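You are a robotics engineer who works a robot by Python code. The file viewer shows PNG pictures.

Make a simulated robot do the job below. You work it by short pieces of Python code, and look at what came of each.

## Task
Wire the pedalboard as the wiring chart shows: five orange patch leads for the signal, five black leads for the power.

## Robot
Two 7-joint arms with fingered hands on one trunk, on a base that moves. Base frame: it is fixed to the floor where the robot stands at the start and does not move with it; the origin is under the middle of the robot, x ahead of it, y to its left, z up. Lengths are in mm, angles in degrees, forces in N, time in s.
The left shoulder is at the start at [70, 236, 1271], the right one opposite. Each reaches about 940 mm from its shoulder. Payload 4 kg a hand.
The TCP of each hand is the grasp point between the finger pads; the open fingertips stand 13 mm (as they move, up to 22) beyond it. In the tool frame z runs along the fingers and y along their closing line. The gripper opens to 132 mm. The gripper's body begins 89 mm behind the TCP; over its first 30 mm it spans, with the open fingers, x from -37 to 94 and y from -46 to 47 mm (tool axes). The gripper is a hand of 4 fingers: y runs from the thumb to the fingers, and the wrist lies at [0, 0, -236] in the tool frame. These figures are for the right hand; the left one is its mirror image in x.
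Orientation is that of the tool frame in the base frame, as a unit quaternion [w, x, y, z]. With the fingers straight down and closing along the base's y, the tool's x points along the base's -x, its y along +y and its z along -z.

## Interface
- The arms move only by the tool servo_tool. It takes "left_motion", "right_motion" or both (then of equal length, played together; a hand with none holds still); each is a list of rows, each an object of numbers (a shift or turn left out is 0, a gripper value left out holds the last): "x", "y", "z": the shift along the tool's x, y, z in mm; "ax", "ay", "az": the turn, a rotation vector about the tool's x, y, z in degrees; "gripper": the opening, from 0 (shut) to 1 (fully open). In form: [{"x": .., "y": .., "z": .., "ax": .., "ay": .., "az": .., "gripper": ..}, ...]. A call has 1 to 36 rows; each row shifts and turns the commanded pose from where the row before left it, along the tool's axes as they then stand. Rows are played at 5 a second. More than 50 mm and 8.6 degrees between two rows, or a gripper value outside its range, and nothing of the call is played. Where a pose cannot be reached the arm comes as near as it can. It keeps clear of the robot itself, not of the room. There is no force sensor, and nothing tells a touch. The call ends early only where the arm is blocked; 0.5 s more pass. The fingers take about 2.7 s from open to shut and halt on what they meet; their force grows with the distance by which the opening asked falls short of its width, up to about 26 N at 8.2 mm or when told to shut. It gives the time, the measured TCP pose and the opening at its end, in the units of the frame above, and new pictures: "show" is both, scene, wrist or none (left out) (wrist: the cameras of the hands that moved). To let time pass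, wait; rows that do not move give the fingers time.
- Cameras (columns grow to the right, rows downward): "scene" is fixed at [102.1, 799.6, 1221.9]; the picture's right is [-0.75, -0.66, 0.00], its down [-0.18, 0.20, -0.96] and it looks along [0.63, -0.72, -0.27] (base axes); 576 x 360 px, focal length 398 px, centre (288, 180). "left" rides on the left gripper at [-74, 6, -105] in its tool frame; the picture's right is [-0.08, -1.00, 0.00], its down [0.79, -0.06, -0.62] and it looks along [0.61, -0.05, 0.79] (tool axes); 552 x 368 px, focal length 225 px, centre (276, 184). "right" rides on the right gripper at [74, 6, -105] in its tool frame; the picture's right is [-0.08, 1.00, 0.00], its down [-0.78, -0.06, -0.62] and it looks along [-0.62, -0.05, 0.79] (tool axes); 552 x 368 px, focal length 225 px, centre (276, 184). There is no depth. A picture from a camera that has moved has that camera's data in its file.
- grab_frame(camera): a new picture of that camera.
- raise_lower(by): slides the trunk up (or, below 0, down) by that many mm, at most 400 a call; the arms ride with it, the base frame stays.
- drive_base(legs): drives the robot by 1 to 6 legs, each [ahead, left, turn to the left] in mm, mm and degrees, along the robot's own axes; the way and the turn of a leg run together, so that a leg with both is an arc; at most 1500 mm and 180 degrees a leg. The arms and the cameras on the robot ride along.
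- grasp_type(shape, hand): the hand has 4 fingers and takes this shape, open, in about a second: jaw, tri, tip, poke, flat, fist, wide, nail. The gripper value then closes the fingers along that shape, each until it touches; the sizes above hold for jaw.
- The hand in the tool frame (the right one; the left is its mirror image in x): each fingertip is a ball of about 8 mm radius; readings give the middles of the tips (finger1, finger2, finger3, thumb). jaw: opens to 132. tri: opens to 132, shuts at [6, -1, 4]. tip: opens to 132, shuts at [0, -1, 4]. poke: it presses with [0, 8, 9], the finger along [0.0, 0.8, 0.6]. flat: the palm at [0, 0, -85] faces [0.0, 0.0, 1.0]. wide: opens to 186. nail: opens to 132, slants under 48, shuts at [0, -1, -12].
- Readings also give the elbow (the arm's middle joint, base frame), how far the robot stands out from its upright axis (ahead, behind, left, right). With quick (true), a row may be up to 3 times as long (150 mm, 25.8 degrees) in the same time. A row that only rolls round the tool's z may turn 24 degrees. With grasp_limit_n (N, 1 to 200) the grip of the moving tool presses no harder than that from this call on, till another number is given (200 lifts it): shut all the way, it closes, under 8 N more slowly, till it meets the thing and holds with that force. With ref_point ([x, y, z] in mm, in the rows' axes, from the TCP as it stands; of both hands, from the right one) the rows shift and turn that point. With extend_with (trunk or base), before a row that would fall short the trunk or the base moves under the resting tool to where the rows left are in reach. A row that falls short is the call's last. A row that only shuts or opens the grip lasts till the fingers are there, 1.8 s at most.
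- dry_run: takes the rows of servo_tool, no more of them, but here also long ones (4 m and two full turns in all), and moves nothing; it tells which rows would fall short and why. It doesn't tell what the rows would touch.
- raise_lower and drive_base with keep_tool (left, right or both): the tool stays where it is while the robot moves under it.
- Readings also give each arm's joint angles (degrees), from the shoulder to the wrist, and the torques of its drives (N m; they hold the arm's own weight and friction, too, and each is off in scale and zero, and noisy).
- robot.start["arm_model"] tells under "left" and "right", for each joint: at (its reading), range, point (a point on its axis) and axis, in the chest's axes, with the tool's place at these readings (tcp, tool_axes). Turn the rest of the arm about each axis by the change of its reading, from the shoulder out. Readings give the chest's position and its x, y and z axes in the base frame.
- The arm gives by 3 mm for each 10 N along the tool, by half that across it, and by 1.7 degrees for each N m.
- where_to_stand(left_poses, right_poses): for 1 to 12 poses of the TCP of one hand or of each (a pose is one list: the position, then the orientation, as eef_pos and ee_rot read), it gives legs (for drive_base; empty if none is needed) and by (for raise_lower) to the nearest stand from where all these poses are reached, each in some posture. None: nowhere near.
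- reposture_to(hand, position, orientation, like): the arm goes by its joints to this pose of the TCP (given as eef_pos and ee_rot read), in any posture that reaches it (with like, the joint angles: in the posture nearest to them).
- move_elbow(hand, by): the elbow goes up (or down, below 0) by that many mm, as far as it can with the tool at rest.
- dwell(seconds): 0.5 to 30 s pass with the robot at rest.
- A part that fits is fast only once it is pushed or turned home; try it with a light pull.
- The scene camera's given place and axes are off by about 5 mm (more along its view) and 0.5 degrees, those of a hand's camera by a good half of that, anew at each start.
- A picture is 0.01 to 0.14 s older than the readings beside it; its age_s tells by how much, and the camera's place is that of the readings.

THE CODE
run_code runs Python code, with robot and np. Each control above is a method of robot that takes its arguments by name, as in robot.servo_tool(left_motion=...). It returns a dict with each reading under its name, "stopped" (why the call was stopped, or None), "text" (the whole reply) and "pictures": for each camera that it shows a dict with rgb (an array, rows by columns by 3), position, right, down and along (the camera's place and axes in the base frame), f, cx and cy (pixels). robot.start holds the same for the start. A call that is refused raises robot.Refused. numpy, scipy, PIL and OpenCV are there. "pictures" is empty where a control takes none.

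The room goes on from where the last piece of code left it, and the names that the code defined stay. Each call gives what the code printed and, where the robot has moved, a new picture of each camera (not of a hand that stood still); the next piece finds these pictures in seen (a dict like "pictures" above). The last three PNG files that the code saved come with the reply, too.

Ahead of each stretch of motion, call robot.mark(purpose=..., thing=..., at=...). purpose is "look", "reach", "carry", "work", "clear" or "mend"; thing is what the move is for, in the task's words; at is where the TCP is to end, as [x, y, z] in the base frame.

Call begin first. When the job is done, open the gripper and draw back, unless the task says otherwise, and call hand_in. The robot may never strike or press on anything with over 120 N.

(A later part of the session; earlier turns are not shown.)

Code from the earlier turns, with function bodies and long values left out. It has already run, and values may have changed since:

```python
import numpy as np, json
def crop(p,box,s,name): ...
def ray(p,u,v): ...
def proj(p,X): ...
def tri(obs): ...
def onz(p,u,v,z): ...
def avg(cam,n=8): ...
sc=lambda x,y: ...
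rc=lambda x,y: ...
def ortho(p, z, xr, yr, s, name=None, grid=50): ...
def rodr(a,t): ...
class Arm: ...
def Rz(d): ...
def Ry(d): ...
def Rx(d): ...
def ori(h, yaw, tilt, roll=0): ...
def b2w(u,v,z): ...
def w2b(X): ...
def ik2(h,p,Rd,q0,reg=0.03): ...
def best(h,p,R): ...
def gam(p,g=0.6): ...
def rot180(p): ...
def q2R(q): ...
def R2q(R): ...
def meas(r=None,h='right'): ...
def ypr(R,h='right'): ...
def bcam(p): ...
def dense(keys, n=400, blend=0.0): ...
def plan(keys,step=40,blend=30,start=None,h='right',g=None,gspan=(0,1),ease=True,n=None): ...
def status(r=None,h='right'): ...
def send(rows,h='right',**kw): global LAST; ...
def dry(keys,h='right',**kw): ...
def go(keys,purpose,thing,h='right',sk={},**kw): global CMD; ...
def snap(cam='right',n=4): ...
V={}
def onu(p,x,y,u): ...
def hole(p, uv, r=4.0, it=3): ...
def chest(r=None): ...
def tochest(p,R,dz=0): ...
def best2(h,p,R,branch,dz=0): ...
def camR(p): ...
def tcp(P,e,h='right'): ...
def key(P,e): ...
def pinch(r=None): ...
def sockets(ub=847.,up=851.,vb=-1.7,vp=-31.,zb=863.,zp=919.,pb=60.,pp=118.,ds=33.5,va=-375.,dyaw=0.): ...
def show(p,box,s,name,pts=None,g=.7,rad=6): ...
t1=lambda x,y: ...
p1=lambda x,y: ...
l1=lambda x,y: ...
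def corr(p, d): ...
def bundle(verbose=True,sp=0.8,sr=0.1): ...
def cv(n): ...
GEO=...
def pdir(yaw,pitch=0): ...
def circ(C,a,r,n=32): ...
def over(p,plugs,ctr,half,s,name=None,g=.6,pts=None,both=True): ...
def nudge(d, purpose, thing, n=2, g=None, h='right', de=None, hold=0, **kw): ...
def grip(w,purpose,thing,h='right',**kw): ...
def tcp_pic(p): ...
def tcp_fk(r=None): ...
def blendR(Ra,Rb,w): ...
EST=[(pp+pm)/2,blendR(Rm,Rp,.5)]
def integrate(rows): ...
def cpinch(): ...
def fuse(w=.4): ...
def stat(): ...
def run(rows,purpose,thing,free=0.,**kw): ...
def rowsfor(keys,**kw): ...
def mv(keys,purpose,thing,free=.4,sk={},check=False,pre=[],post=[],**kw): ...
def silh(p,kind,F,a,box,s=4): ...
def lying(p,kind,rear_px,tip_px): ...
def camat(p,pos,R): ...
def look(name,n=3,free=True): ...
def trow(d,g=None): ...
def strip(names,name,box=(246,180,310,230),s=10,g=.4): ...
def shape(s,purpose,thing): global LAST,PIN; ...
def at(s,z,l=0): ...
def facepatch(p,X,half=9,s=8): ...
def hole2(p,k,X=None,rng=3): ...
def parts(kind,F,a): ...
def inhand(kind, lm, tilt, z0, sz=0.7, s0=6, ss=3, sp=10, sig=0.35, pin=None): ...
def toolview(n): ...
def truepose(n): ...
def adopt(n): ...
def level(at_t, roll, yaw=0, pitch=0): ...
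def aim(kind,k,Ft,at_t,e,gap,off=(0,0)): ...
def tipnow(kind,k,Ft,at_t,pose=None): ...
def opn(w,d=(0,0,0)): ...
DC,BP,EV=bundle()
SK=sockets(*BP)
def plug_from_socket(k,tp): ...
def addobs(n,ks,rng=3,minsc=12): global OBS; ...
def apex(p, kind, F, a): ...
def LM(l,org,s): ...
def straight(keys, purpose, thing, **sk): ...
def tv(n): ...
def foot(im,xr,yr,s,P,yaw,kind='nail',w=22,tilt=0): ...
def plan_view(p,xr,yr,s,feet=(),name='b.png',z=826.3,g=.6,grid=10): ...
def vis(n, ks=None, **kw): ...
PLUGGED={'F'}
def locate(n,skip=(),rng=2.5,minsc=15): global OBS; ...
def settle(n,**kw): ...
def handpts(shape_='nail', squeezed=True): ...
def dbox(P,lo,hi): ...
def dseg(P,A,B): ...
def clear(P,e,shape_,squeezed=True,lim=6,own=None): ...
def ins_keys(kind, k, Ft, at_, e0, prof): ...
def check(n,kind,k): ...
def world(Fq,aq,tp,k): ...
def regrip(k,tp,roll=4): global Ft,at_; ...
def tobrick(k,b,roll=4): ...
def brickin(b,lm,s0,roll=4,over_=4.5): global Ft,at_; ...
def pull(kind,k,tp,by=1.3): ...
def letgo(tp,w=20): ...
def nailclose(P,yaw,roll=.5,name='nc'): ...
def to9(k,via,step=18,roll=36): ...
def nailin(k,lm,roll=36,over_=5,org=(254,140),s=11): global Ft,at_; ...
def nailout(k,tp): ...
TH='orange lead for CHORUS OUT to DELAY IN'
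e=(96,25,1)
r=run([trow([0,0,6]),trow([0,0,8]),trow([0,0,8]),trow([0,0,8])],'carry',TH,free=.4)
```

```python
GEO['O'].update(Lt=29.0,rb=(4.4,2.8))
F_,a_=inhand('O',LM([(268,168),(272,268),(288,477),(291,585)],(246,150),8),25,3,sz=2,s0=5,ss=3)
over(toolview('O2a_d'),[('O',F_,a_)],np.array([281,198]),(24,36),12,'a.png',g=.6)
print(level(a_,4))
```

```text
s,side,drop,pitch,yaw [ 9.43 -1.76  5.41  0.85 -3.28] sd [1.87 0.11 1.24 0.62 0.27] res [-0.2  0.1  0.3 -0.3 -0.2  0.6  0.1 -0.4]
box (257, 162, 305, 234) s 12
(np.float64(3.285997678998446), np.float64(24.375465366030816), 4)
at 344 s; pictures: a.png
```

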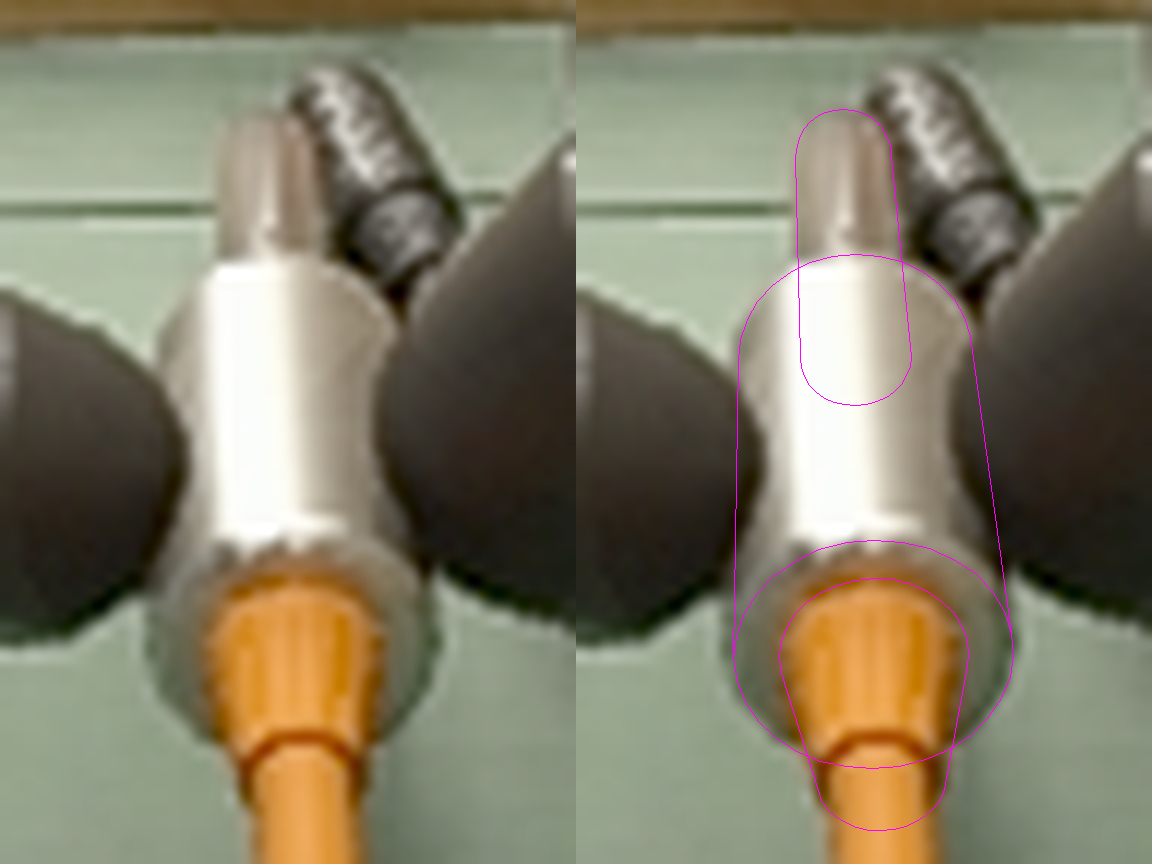

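```python
GEO['O'].update(r=6.75)
Ft,at_=inhand('O',LM([(268,168),(272,268),(288,477),(291,585)],(246,150),8),25,3.6,sz=.5,s0=6,ss=1.5)
JBOX=(256,160,306,236);JS=12
def tojack(k,via,roll=4,step=24,lim=14):
    e=level(at_,roll);e=(float(np.clip(e[0],-5,12)),float(np.clip(e[1],15,42)),roll)
    r=mv(via+[(aim('O',k,Ft,at_,e,12),e)],'carry',TH,check=True,step=step,sk=dict(grasp_limit_n=lim))
    if r is None:return
    print(r['right_fingertips'])
    look(k+'_s',4);settle(k+'_s',skip=(k,))
    over(toolview(k+'_s'),[('O',Ft,at_)],np.array([281,198]),(25,38),JS,'a.png',g=.6)
tojack('dlyI',[((705,230,892),(62,25,2)),((750,232,922),(18,25,4))])
```

```text
s,side,drop,pitch,yaw [10.82 -1.73  4.51  0.36 -3.29] sd [0.7  0.11 0.44 0.36 0.26] res [-0.2  0.2  0.3 -0.7 -0.2  0.5  0.1 -0.4]
t 348.7 | pinch [791.47 235.16 925.17] meas-cmd [ 0.7   1.3  -0.82] ypr [ 3.54 24.96  3.98] d [ 0.24  0.09 -0.02] w 0.0 | q [64, 19, -83, 77, -66, -45, 64] tq [20.25, 0.2, 7.88, 3.25, 0.43, -0.42, 0.06]
[[22.1, 81.3, 3.3], [0.2, 3.3, 5.3], [-23.0, 79.1, 2.5], [-0.2, -7.2, 3.7]]
sockets ['tunI', 'tunO'] worst px 0.08 | true-cmd [ 0.67  1.3  -1.17]
box (256, 160, 306, 236) s 12
at 349 s; pictures: scene, right, a.png
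```

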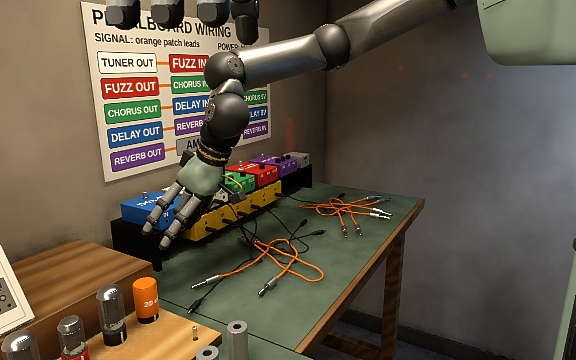

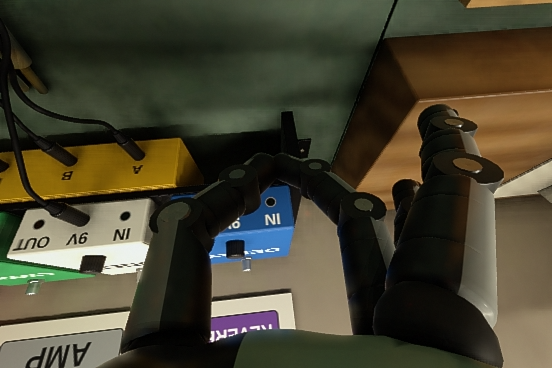

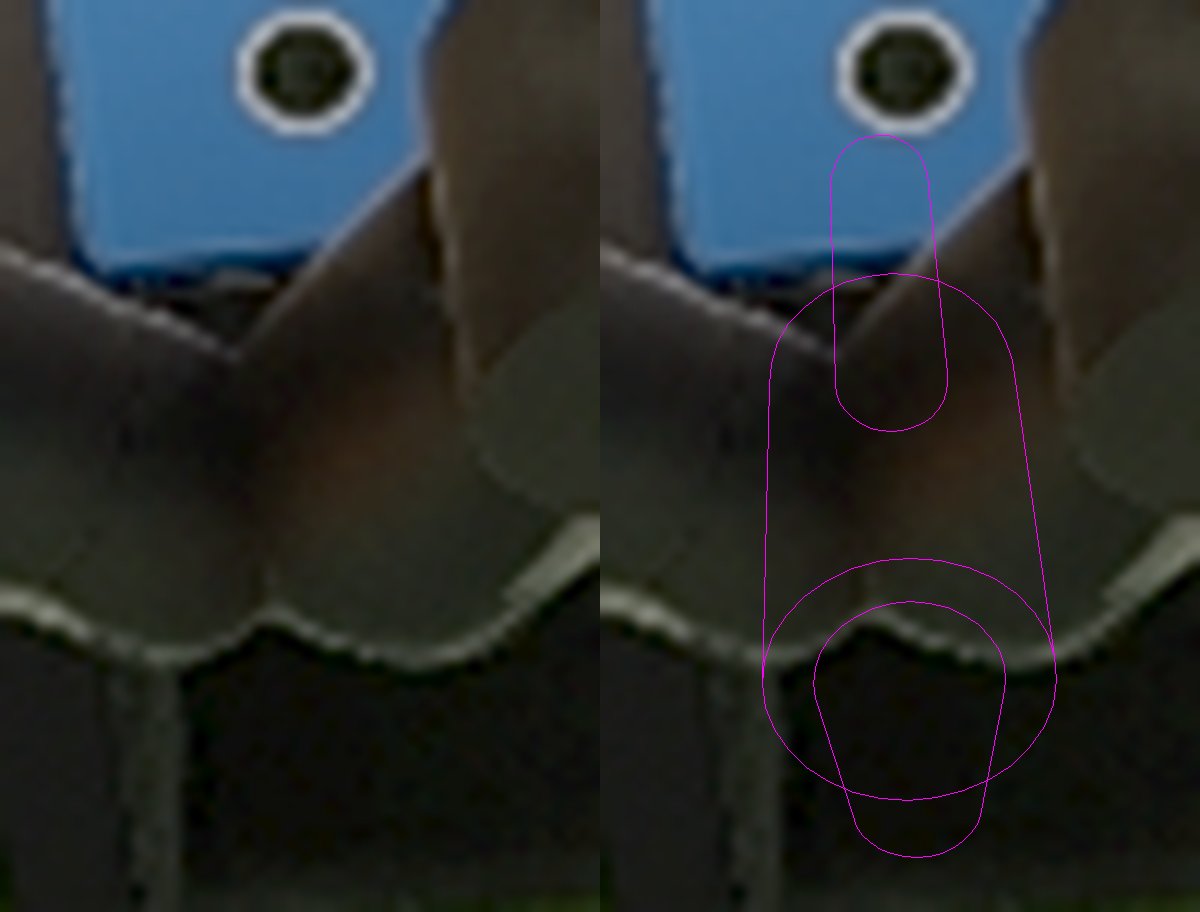

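```python
TH='orange lead for TUNER OUT to FUZZ IN'
r=mv([((725,225,915),(65,5,2))],'mend',TH,step=30,check=True,g=.6,gspan=(0,1))
shape('nail','mend',TH)
p=look('O2a_e',3)
plan_view(tv('O2a_e'),(560,800),(150,360),5,[],z=828,grid=20)
```

```text
t 352.0 | pinch [726.45 223.22 915.27] meas-cmd [ 1.46 -1.76  0.27] ypr [64.93  4.74  1.97] d [-0.07 -0.26 -0.03] w 61.5 | q [72, 18, -92, 72, -72, -13, 8] tq [20.77, 0.08, 8.28, 1.96, 0.03, 0.11, 0.1]
at 353 s; pictures: scene, right, b.png
```

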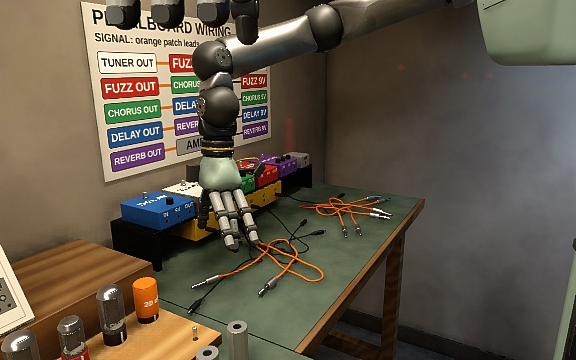

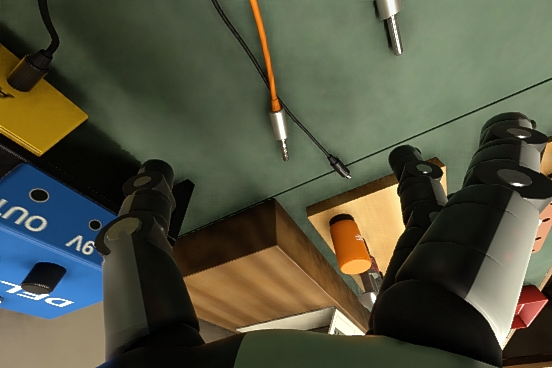

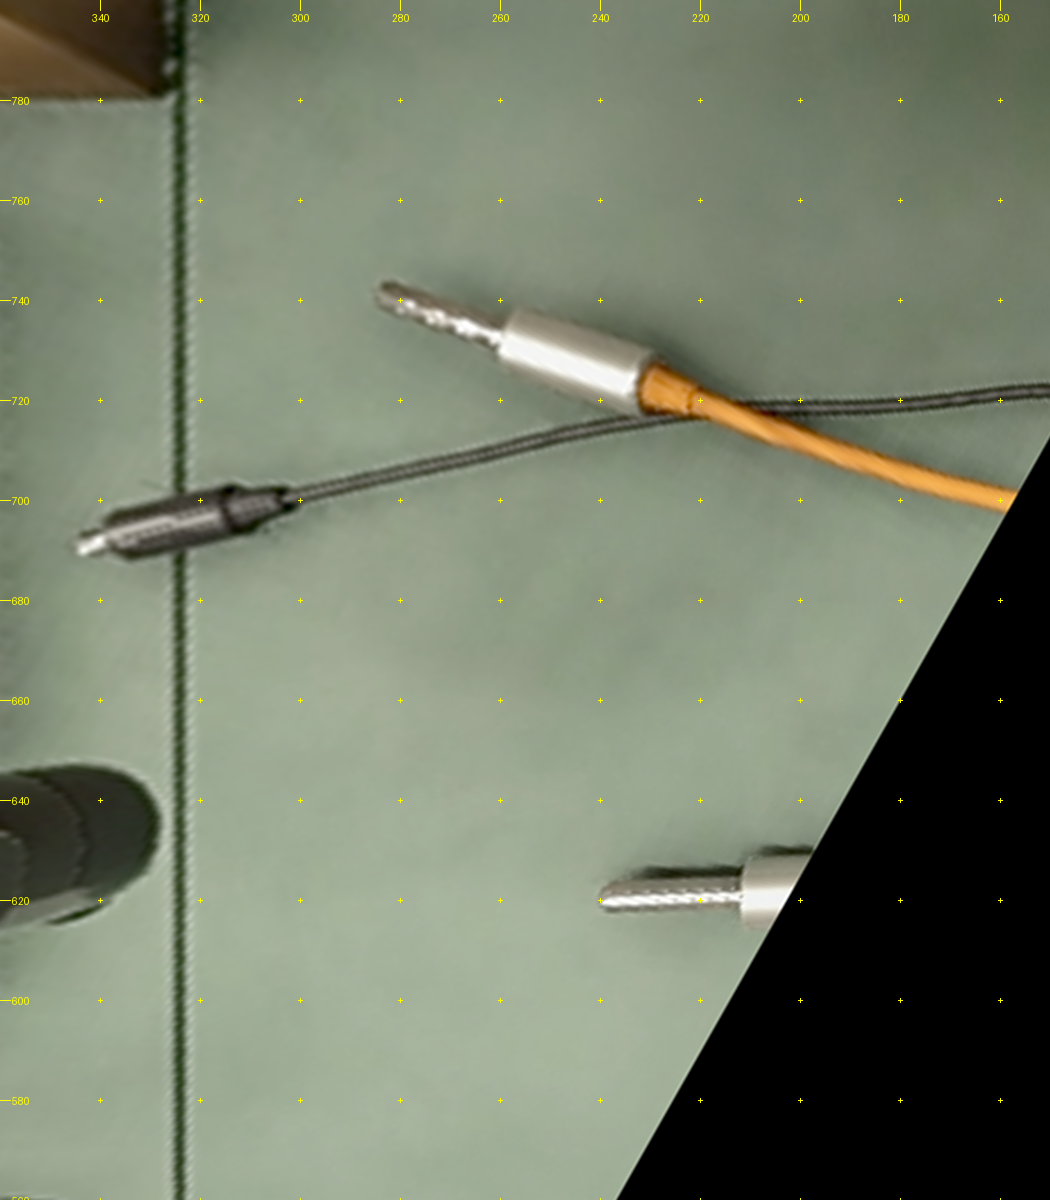

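```python
e=(70,0,2.5)
r=mv([((735,262,870),e),((737.5,269,838),e)],'mend',TH,g=23/132,gspan=(0,.01),n=11,check=True,sk=dict(grasp_limit_n=5))
r=straight([((737.5,269,829),e),((739,260,827.6),e),((740,248,827.6),e),((740.5,236,827.6),e),((737.5,236,827.6),e)],'mend',TH,grasp_limit_n=5)
p=look('O2a_f',3)
plan_view(tv('O2a_f'),(680,800),(180,300),8,[((737.5,236),70,'nail',23)],z=828)
```

```text
t 356.4 | pinch [736.44 268.44 837.45] meas-cmd [-1.01 -0.5  -0.55] ypr [70.    0.47  2.31] d [ 0.    0.47 -0.19] w 23.1 | q [66, -6, -102, 28, -65, -1, -14] tq [21.87, -3.17, 3.56, -0.24, -0.16, 0.24, 0.03]
t 358.3 | pinch [735.91 236.01 827.34] meas-cmd [-1.62  0.01 -0.25] ypr [69.99 -0.05  2.76] d [-0.01 -0.05  0.26] w 23.3 | q [65, 2, -100, 38, -65, -5, -12] tq [21.46, -1.79, 4.72, 0.49, -0.09, 0.15, 0.03]
at 358 s; pictures: scene, right, b.png
```

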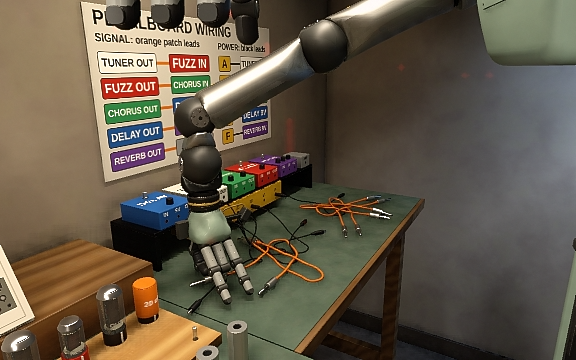

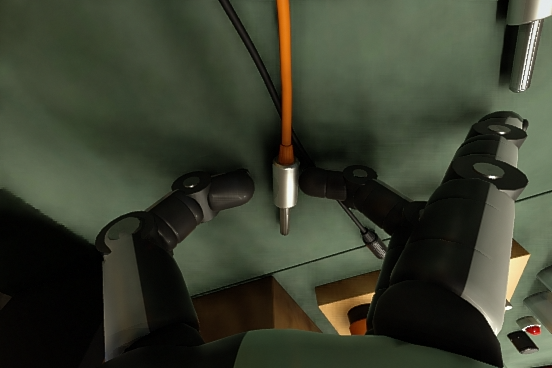

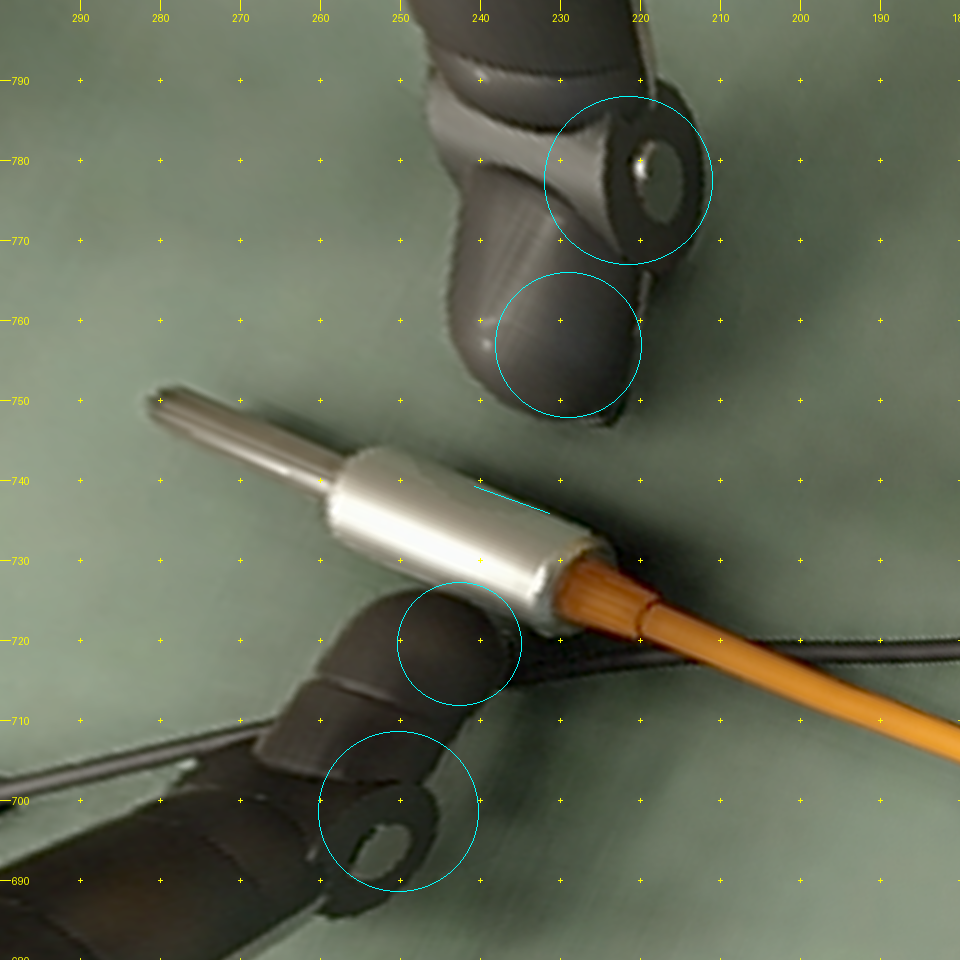

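```python
r=straight([((744.5,234.5,827.3),(69,0,2.5))],'mend',TH,grasp_limit_n=5)
ok=nailclose((745,234.3),69,roll=2)
p=look('O2a_g',3)
show(p,(250,120,310,230),8,'a.png',g=.55)
```

```text
t 358.9 | pinch [744.73 232.92 826.65] meas-cmd [ 0.25 -1.56 -0.65] ypr [69.1   0.2   2.38] d [ 0.1   0.2  -0.12] w 23.3 | q [65, 1, -100, 35, -64, -4, -13] tq [21.77, -1.15, 4.72, 0.95, -0.15, 0.02, 0.07]
t 359.5 | pinch [744.54 233.23 826.06] meas-cmd [-0.47 -1.1   1.26] ypr [69.02 -0.26  2.01] d [ 0.02 -0.26  0.01] w 23.4 | q [65, 0, -100, 34, -64, -4, -13] tq [20.92, -1.27, 4.26, 0.75, -0.07, 0.07, 0.13]
t 361.2 | pinch [744.25 234.07 826.55] meas-cmd [-0.81 -0.22  1.76] ypr [68.93 -0.05  2.44] d [-0.07 -0.05  0.44] w 9.9 | q [65, 0, -100, 34, -64, -4, -13] tq [20.44, -1.2, 3.52, -0.69, 0.21, -0.66, 0.04]
t 362.6 | pinch [745.5  231.99 855.86] meas-cmd [ 0.52 -2.31  1.06] ypr [69.02  0.08  1.88] d [ 0.02  0.08 -0.12] w 9.1 | q [68, 5, -97, 44, -68, -7, -9] tq [22.17, -2.07, 5.83, 0.99, -0.17, 0.22, -0.07]
[[23.0, 90.6, -2.9], [-0.7, 11.1, -11.9], [-23.0, 86.2, 0.4], [0.2, -15.9, -13.3]]
at 363 s; pictures: scene, right, a.png
```

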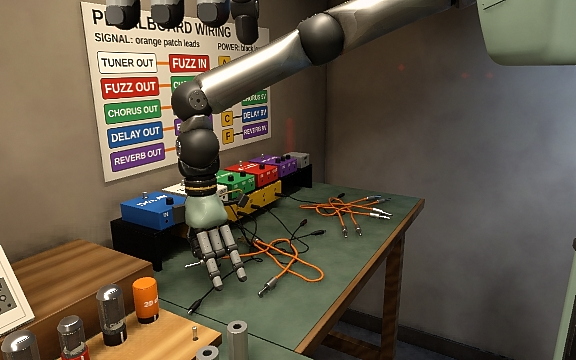

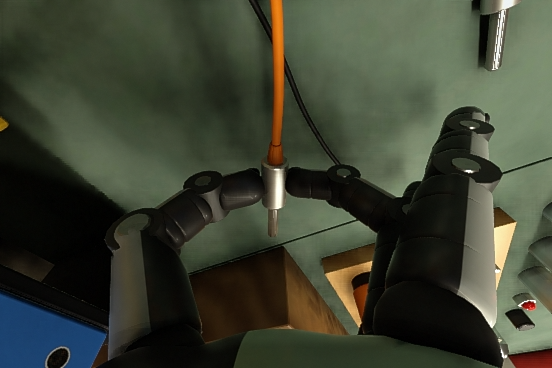

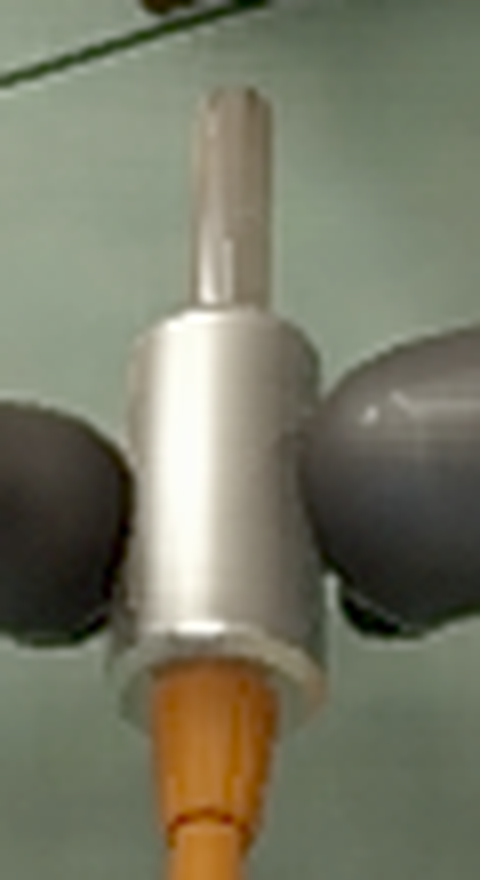

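```python
Ft,at_=inhand('O',LM([(234,88),(226,308),(215,662),(207,812)],(250,120),8),0,-2,sz=1,s0=9,ss=3)
over(toolview('O2a_g'),[('O',Ft,at_)],np.array([279,178]),(22,52),9,'a.png',g=.6)
e=level(at_,36);print(e)
for k in ('tunO',):
    clear(aim('O',k,Ft,at_,e,-29),e,'nail',lim=9)
```

```text
s,side,drop,pitch,yaw [13.21  0.23 -1.12  1.24 -6.3 ] sd [0.63 0.1  0.82 0.61 0.23] res [ 0.   0.2 -0.  -0.5 -0.2  0.4  0.2 -0.2]
box (257, 126, 301, 230) s 9
(np.float64(7.791376961913537), np.float64(3.3488941948010167), 36)
clear: {'thumb/cho': -4.1, 'thumb/shelf': 1.2, 'thumb/tun': 3.0, 'wingF/tun': 4.5, 'thumb/brick': 5.4, 'finger/tun': 7.9}
at 363 s; pictures: a.png
```

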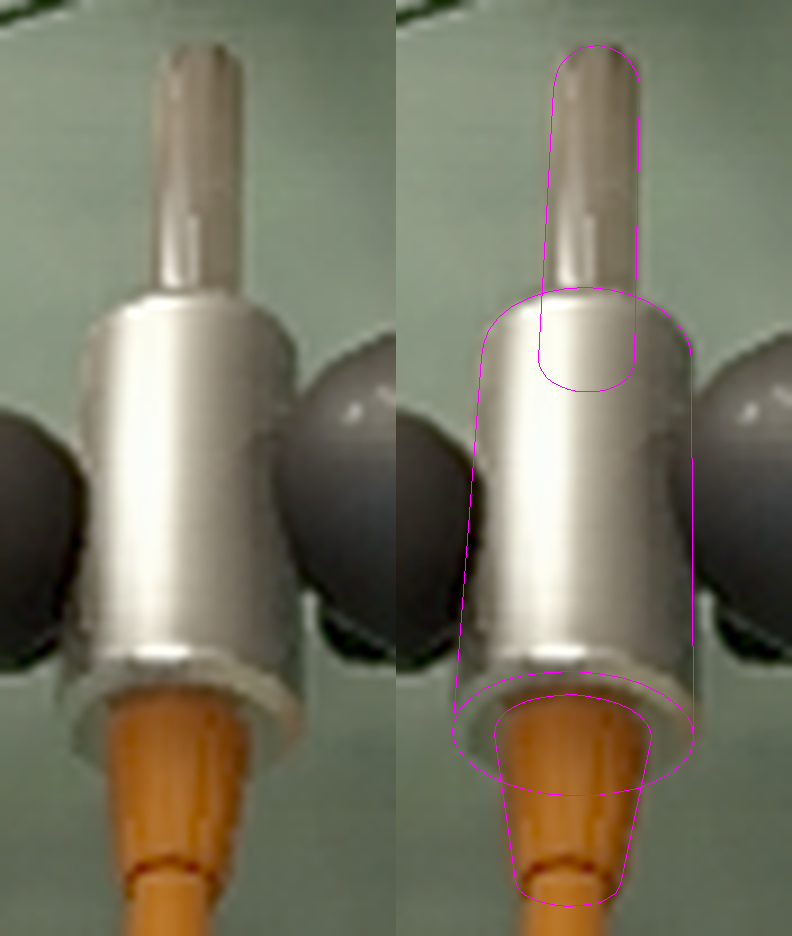

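```python
GEO['O'].update(rb=(4.0,2.8))
JORG=(250,120);JS=9
def tojack(k,via,roll=36,step=24,lim=15,e=None,gap=13):
    e=e or (1,0,roll)
    r=mv(via+[(aim('O',k,Ft,at_,e,gap),e)],'carry',TH,check=True,step=step,sk=dict(grasp_limit_n=lim))
    if r is None:return
    print(r['right_fingertips'])
    p=look(k+'_s',4);settle(k+'_s')
    show(p,(250,120,310,232),JS,'a.png',g=.6)
tojack('tunO',[((738,205,895),(50,0,10)),((730,125,936),(18,0,26)),((748,62,934),(4,0,34))])
```

```text
t 367.7 | pinch [791.15  54.56 920.72] meas-cmd [-0.96  0.45 -1.5 ] ypr [ 1.14  0.21 36.05] d [0.14 0.21 0.05] w 7.7 | q [47, 53, -66, 80, -52, 7, 36] tq [15.69, 8.31, 8.72, 3.05, 0.77, 0.49, 0.1]
[[22.8, 77.2, 3.9], [-0.7, 11.1, -11.9], [-23.3, 78.2, 4.2], [0.4, -13.7, -12.9]]
sockets ['dlyI', 'dly9', 'dlyO', 'tunI', 'tunO', 'choI'] worst px 0.53 | true-cmd [-0.9  -0.17 -0.34]
at 368 s; pictures: scene, right, a.png
```

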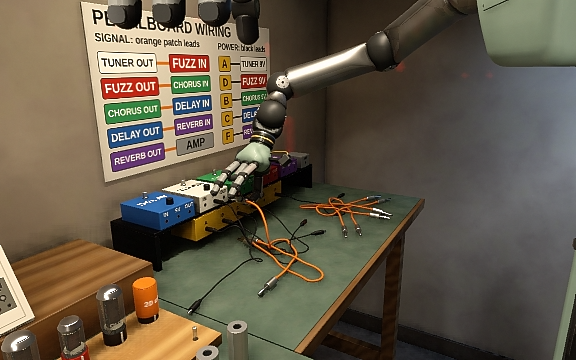

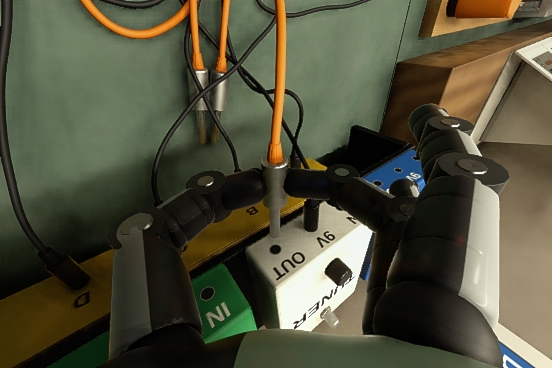

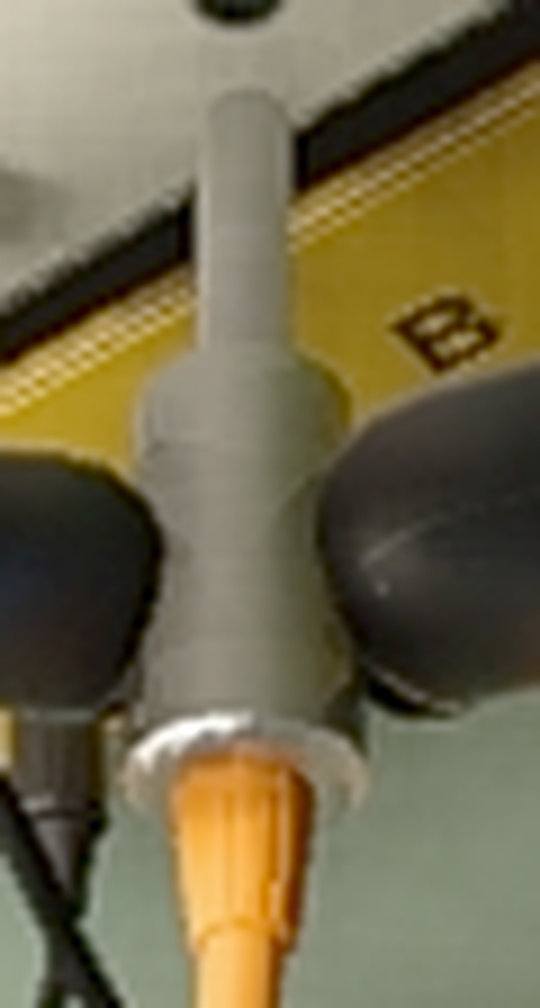

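```python
def jfit(k,lm,z0=-1.5,s0=11):
    global Ft,at_
    Ft,at_=inhand('O',LM(lm,JORG,JS),0,z0,sz=.8,s0=s0,ss=3)
    over(toolview(k+'_s'),[('O',Ft,at_)],np.array([279,172]),(22,58),8,'a.png',g=.6)
    e=level(at_,36);print(e,'tip now',tipnow('O',k,Ft,at_))
    clear(aim('O',k,Ft,at_,e,-29),e,'nail',lim=6)
jfit('tunO',[(243,89),(243,345),(240,750),(240,918)])
```

```text
s,side,drop,pitch,yaw [13.01  0.57 -1.    2.45 -4.7 ] sd [0.51 0.1  0.7  0.56 0.23] res [ 0.   0.2 -0.1 -0.6  0.1  0.6 -0.  -0.3]
box (257, 114, 301, 230) s 8
(np.float64(5.8113761423672425), np.float64(0.9646167825805784), 36) tip now [-14.41   0.63   0.59]
clear: {'thumb/cho': -3.5, 'thumb/shelf': 2.0, 'wingF/tun': 3.5, 'thumb/tun': 3.7, 'thumb/brick': 6.0}
at 368 s; pictures: a.png
```

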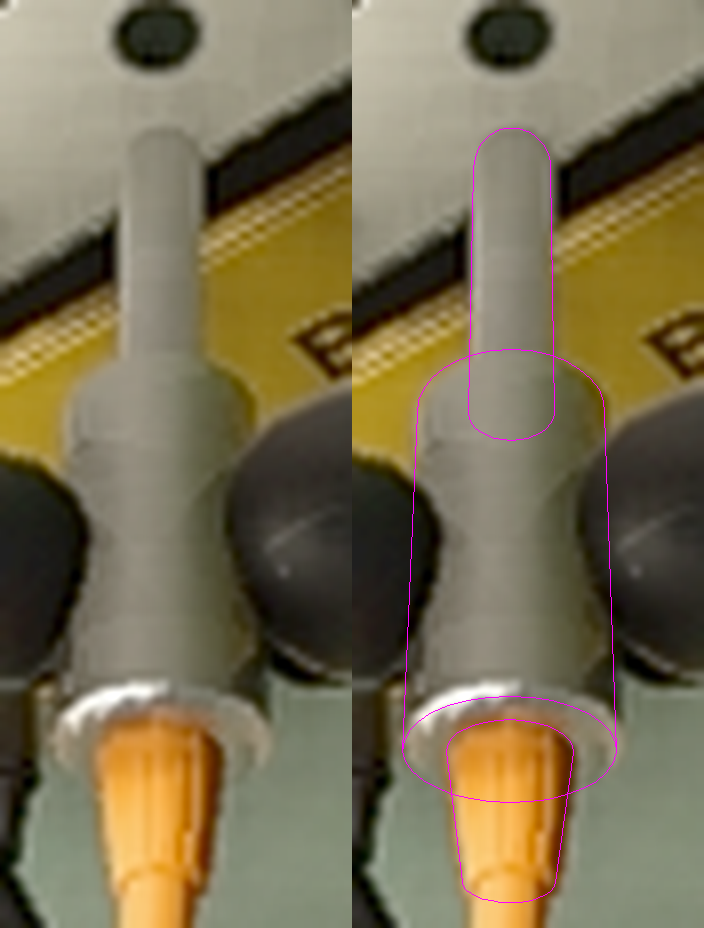

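```python
def jackin(k,over_=5,roll=36,ymax=3.,lim=24):
    e=level(at_,roll);dy=min(0,ymax-e[0]);dt=dy*.36;L=GEO['O']['Lt']
    prof=[(9,dy*.2,0,1),(4.5,dy*.2,0,1),(1.5,dy*.2,0,1),(-1,dy*.2,0,1),(-3.5,dy*.2,0,1),(-7,dy*.2,0,0),(-11.5,dy*.2,0,0),(-16,dy*.3,dt*.2,0),(-20,dy*.5,dt*.5,0),(-24,dy*.8,dt*.8,0),(-27.5,dy,dt,0),(-L-2,dy,dt,0),(-L-over_,dy,dt,0),(-L-over_,dy,dt,0)]
    keys=ins_keys('O',k,Ft,at_,e,prof)
    r=straight(keys,'work',TH,grasp_limit_n=lim)
    tp=check(k+'_in','O',k)
    strip([k+'_s',k+'_in'],'a.png',box=(250,120,310,232),s=7,g=.55)
    return tp
tp=jackin('tunO')
```

```text
t 371.0 | pinch [832.56  50.96 920.53] meas-cmd [-6.23  0.6   0.31] ypr [ 3.04 -0.28 35.95] d [ 0.04 -0.23 -0.05] w 6.2 | q [54, 46, -69, 64, -57, 14, 27] tq [22.95, 8.02, 11.38, 0.89, 3.83, -0.3, 0.02]
sockets ['dly9', 'dlyO', 'tunI', 'cho9'] worst px 0.36 | true-cmd [-4.78  0.87 -0.49]
tip-socket [29.25 -0.57 -1.24]
at 371 s; pictures: scene, right, a.png
```

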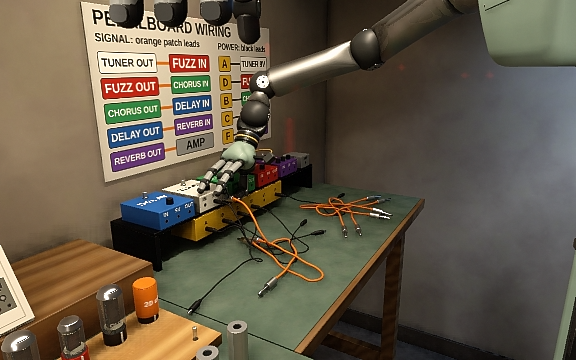

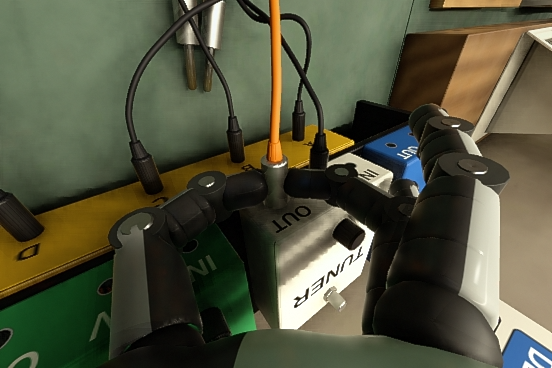

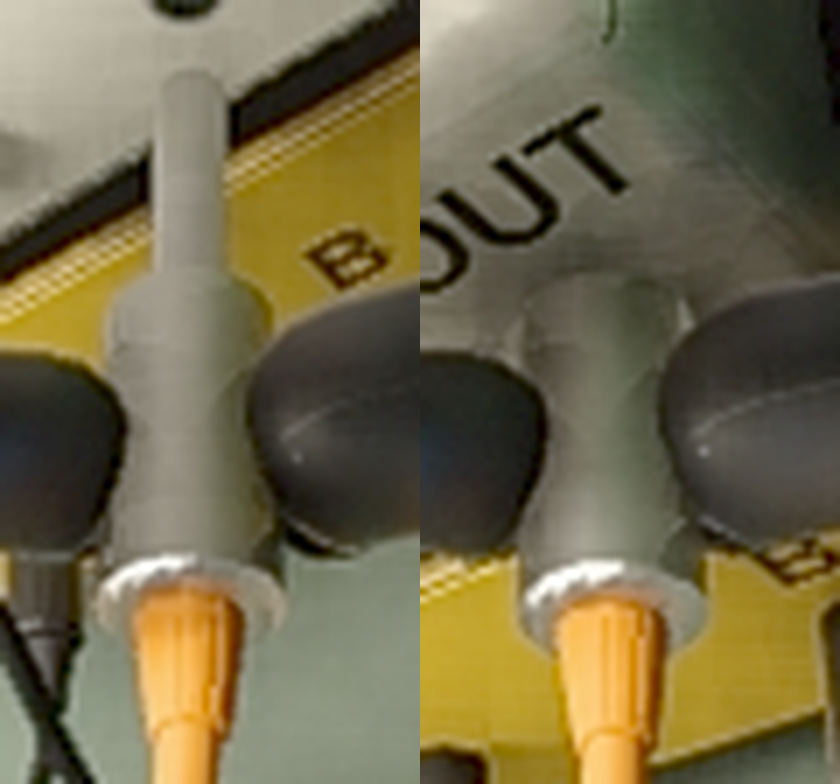

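```python
def jackout(k,tp):
    d0=tipnow('O',k,Ft,at_,tp)[0]
    tp=pull('O',k,tp,by=1.6)
    ok=tipnow('O',k,Ft,at_,tp)[0]>max(27.3,d0-1.3)
    strip([k+'_in',k+'_pull'],'a.png',box=(250,130,310,232),s=7,g=.55)
    if ok:
        PLUGGED.add(k);d=tp[0]-EST[0]
        r=run([trow(d*.9,22),dict(x=0.),dict(x=0.)],'clear',TH,grasp_limit_n=200)
    print('ok',ok);return ok
ok=jackout('tunO',tp)
if ok:
    p=look('tunO_free',4,free=False);tp=locate('tunO_free',skip=('tunO',))
    cam=corr(camat(V['tunO_free'],*tp),DC)
    over(cam,[('O',SK['tunO'],np.array([1.,0,0]))],np.array([279,190]),(26,42),10,'b.png',g=.6)
```

```text
t 371.8 | pinch [832.02  50.94 920.82] meas-cmd [-0.36 -0.01  0.95] ypr [ 3.13  0.01 36.03] d [0.13 0.05 0.03] w 6.2 | q [53, 47, -68, 66, -57, 13, 28] tq [19.54, 6.2, 9.21, 2.98, 0.95, 1.09, -0.02]
sockets ['dlyO', 'tunI', 'cho9'] worst px 0.36 | true-cmd [1.12 0.16 0.19]
tip-socket [28.74 -0.74 -0.79]
t 372.8 | pinch [833.37  52.62 919.72] meas-cmd [-0.02  1.52 -0.33] ypr [ 3.13  0.01 36.03] d [0.13 0.05 0.03] w 16.5 | q [54, 47, -68, 65, -57, 13, 28] tq [17.78, 7.02, 8.44, 2.53, 0.79, 0.41, 0.02]
ok True
sockets ['dly9', 'dlyO', 'tunI', 'choI'] worst px 0.4 | true-cmd [0.57 1.56 0.55]
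box (253, 148, 305, 232) s 10
at 373 s; pictures: scene, right, a.png, b.png
```

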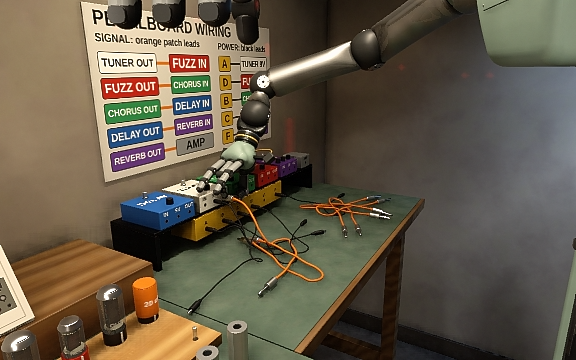

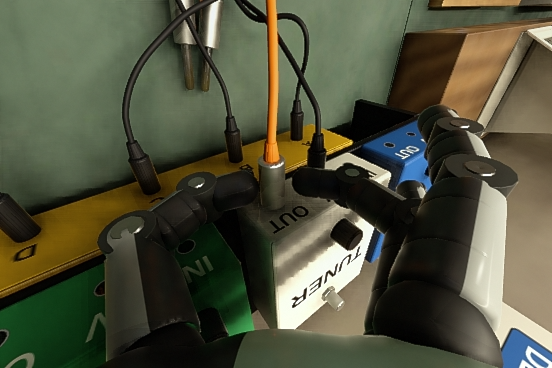

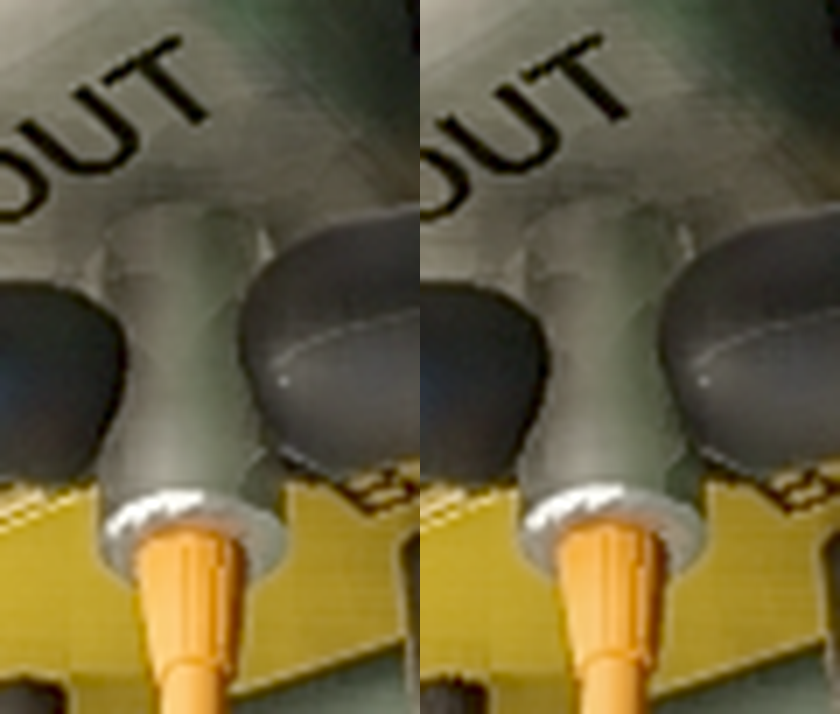

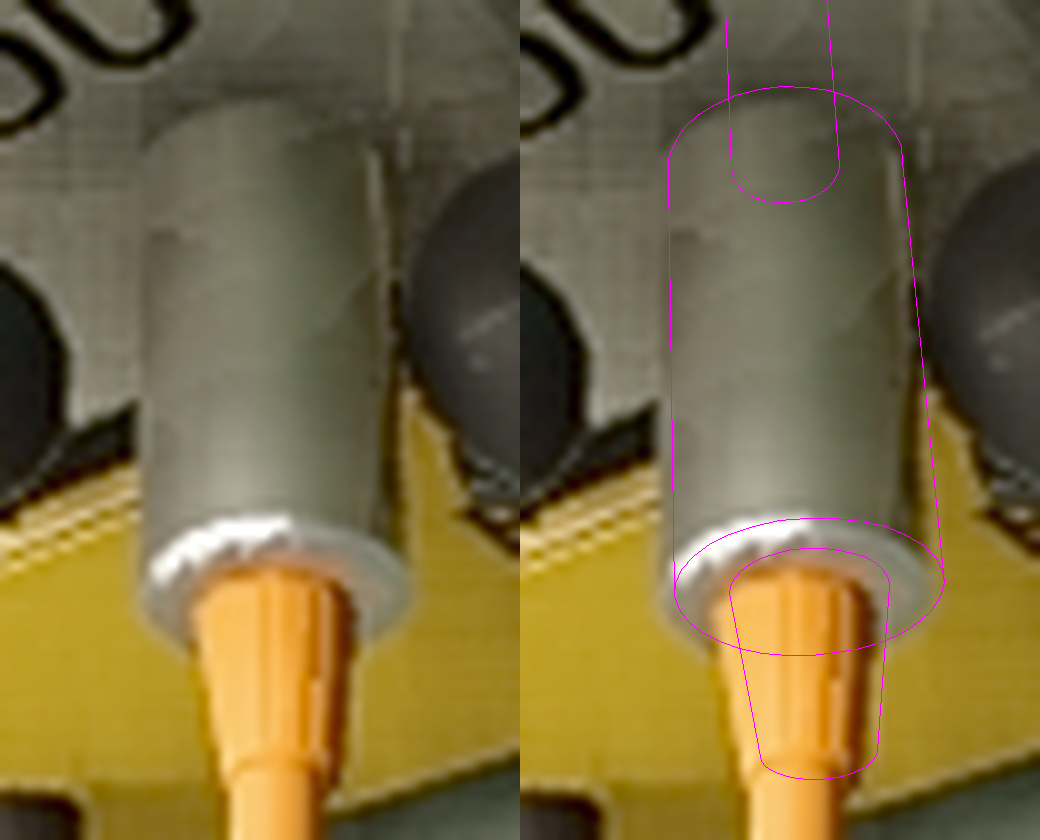

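```python
def back(keys,purpose='clear',**kw):
    P0=cpinch();up=-EST[1][:,2];e0=tuple(ypr(EST[1]))
    return mv([(P0+20*up+[-8,0,0],e0)]+keys,purpose,TH,check=True,**kw)
r=back([((750,25,962),(0,0,22)),((640,70,925),(0,-3,0))],step=36)
TH='orange lead for FUZZ OUT to CHORUS IN'
p=look('heap2',4);settle('heap2')
plan_view(tv('heap2'),(550,830),(-150,250),3.2,[],grid=20,z=824.5,g=.55)
```

```text
t 375.1 | pinch [640.15  70.13 924.79] meas-cmd [ 0.14  0.14 -0.21] ypr [-0.21 -3.1   0.06] d [-0.21 -0.1   0.06] w 23.0 | q [66, 40, -91, 103, -78, -18, 82] tq [16.78, 2.98, 8.41, 3.01, -0.12, 0.24, -0.01]
sockets ['tunI', 'choI'] worst px 0.29 | true-cmd [ 0.34 -0.01  0.35]
at 375 s; pictures: scene, right, b.png
```

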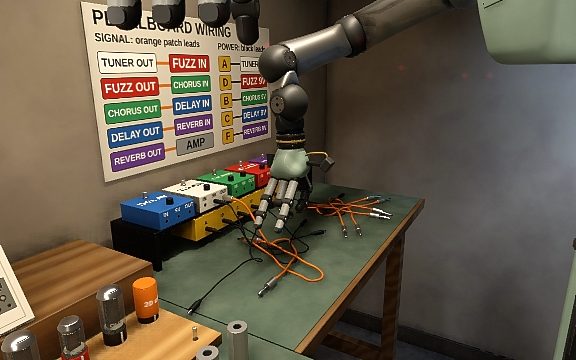

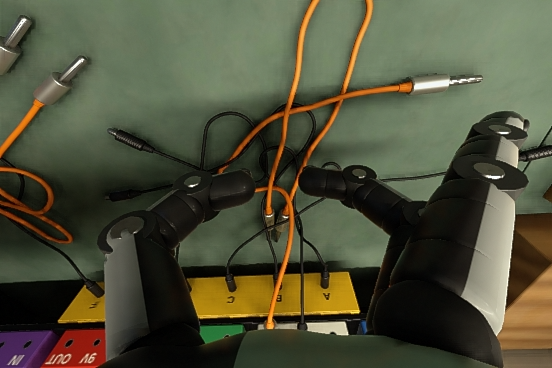

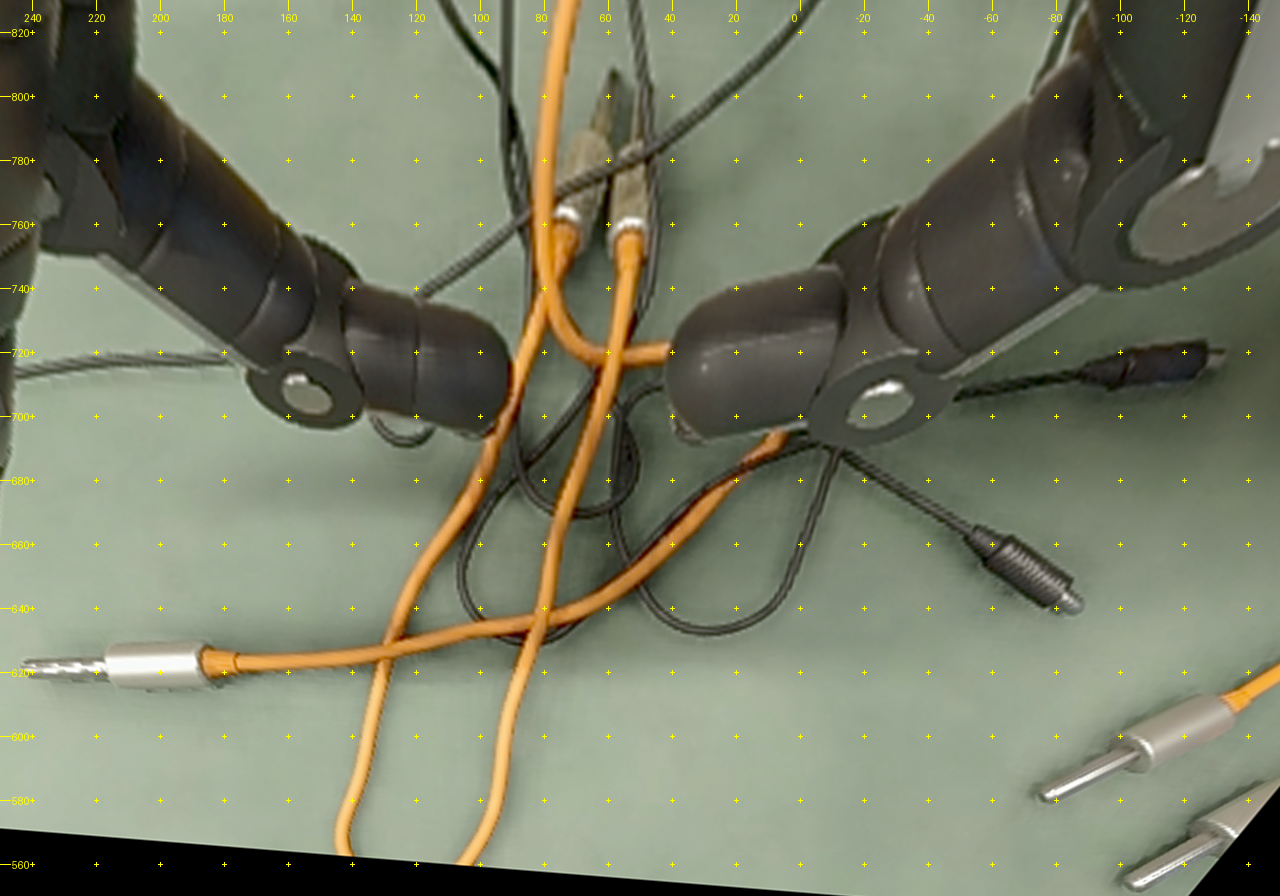

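```python
e=(-14,0,3)
r=mv([((655,76,880),(-8,-1,2)),((656,77,850),e)],'reach',TH,g=14/132,gspan=(0,.01),step=22,check=True,sk=dict(grasp_limit_n=6))
p=look('O1b_a',3)
plan_view(tv('O1b_a'),(590,740),(10,200),6,[((657,77),-14,'nail',14)],z=829)
```

```text
t 376.8 | pinch [657.45  77.15 849.53] meas-cmd [ 1.43  0.17 -0.46] ypr [-13.99  -0.2    3.09] d [ 0.01 -0.2   0.09] w 13.2 | q [60, 39, -95, 94, -64, -24, 86] tq [16.5, 2.66, 7.97, 2.75, 0.24, 0.13, -0.03]
at 377 s; pictures: scene, right, b.png
```

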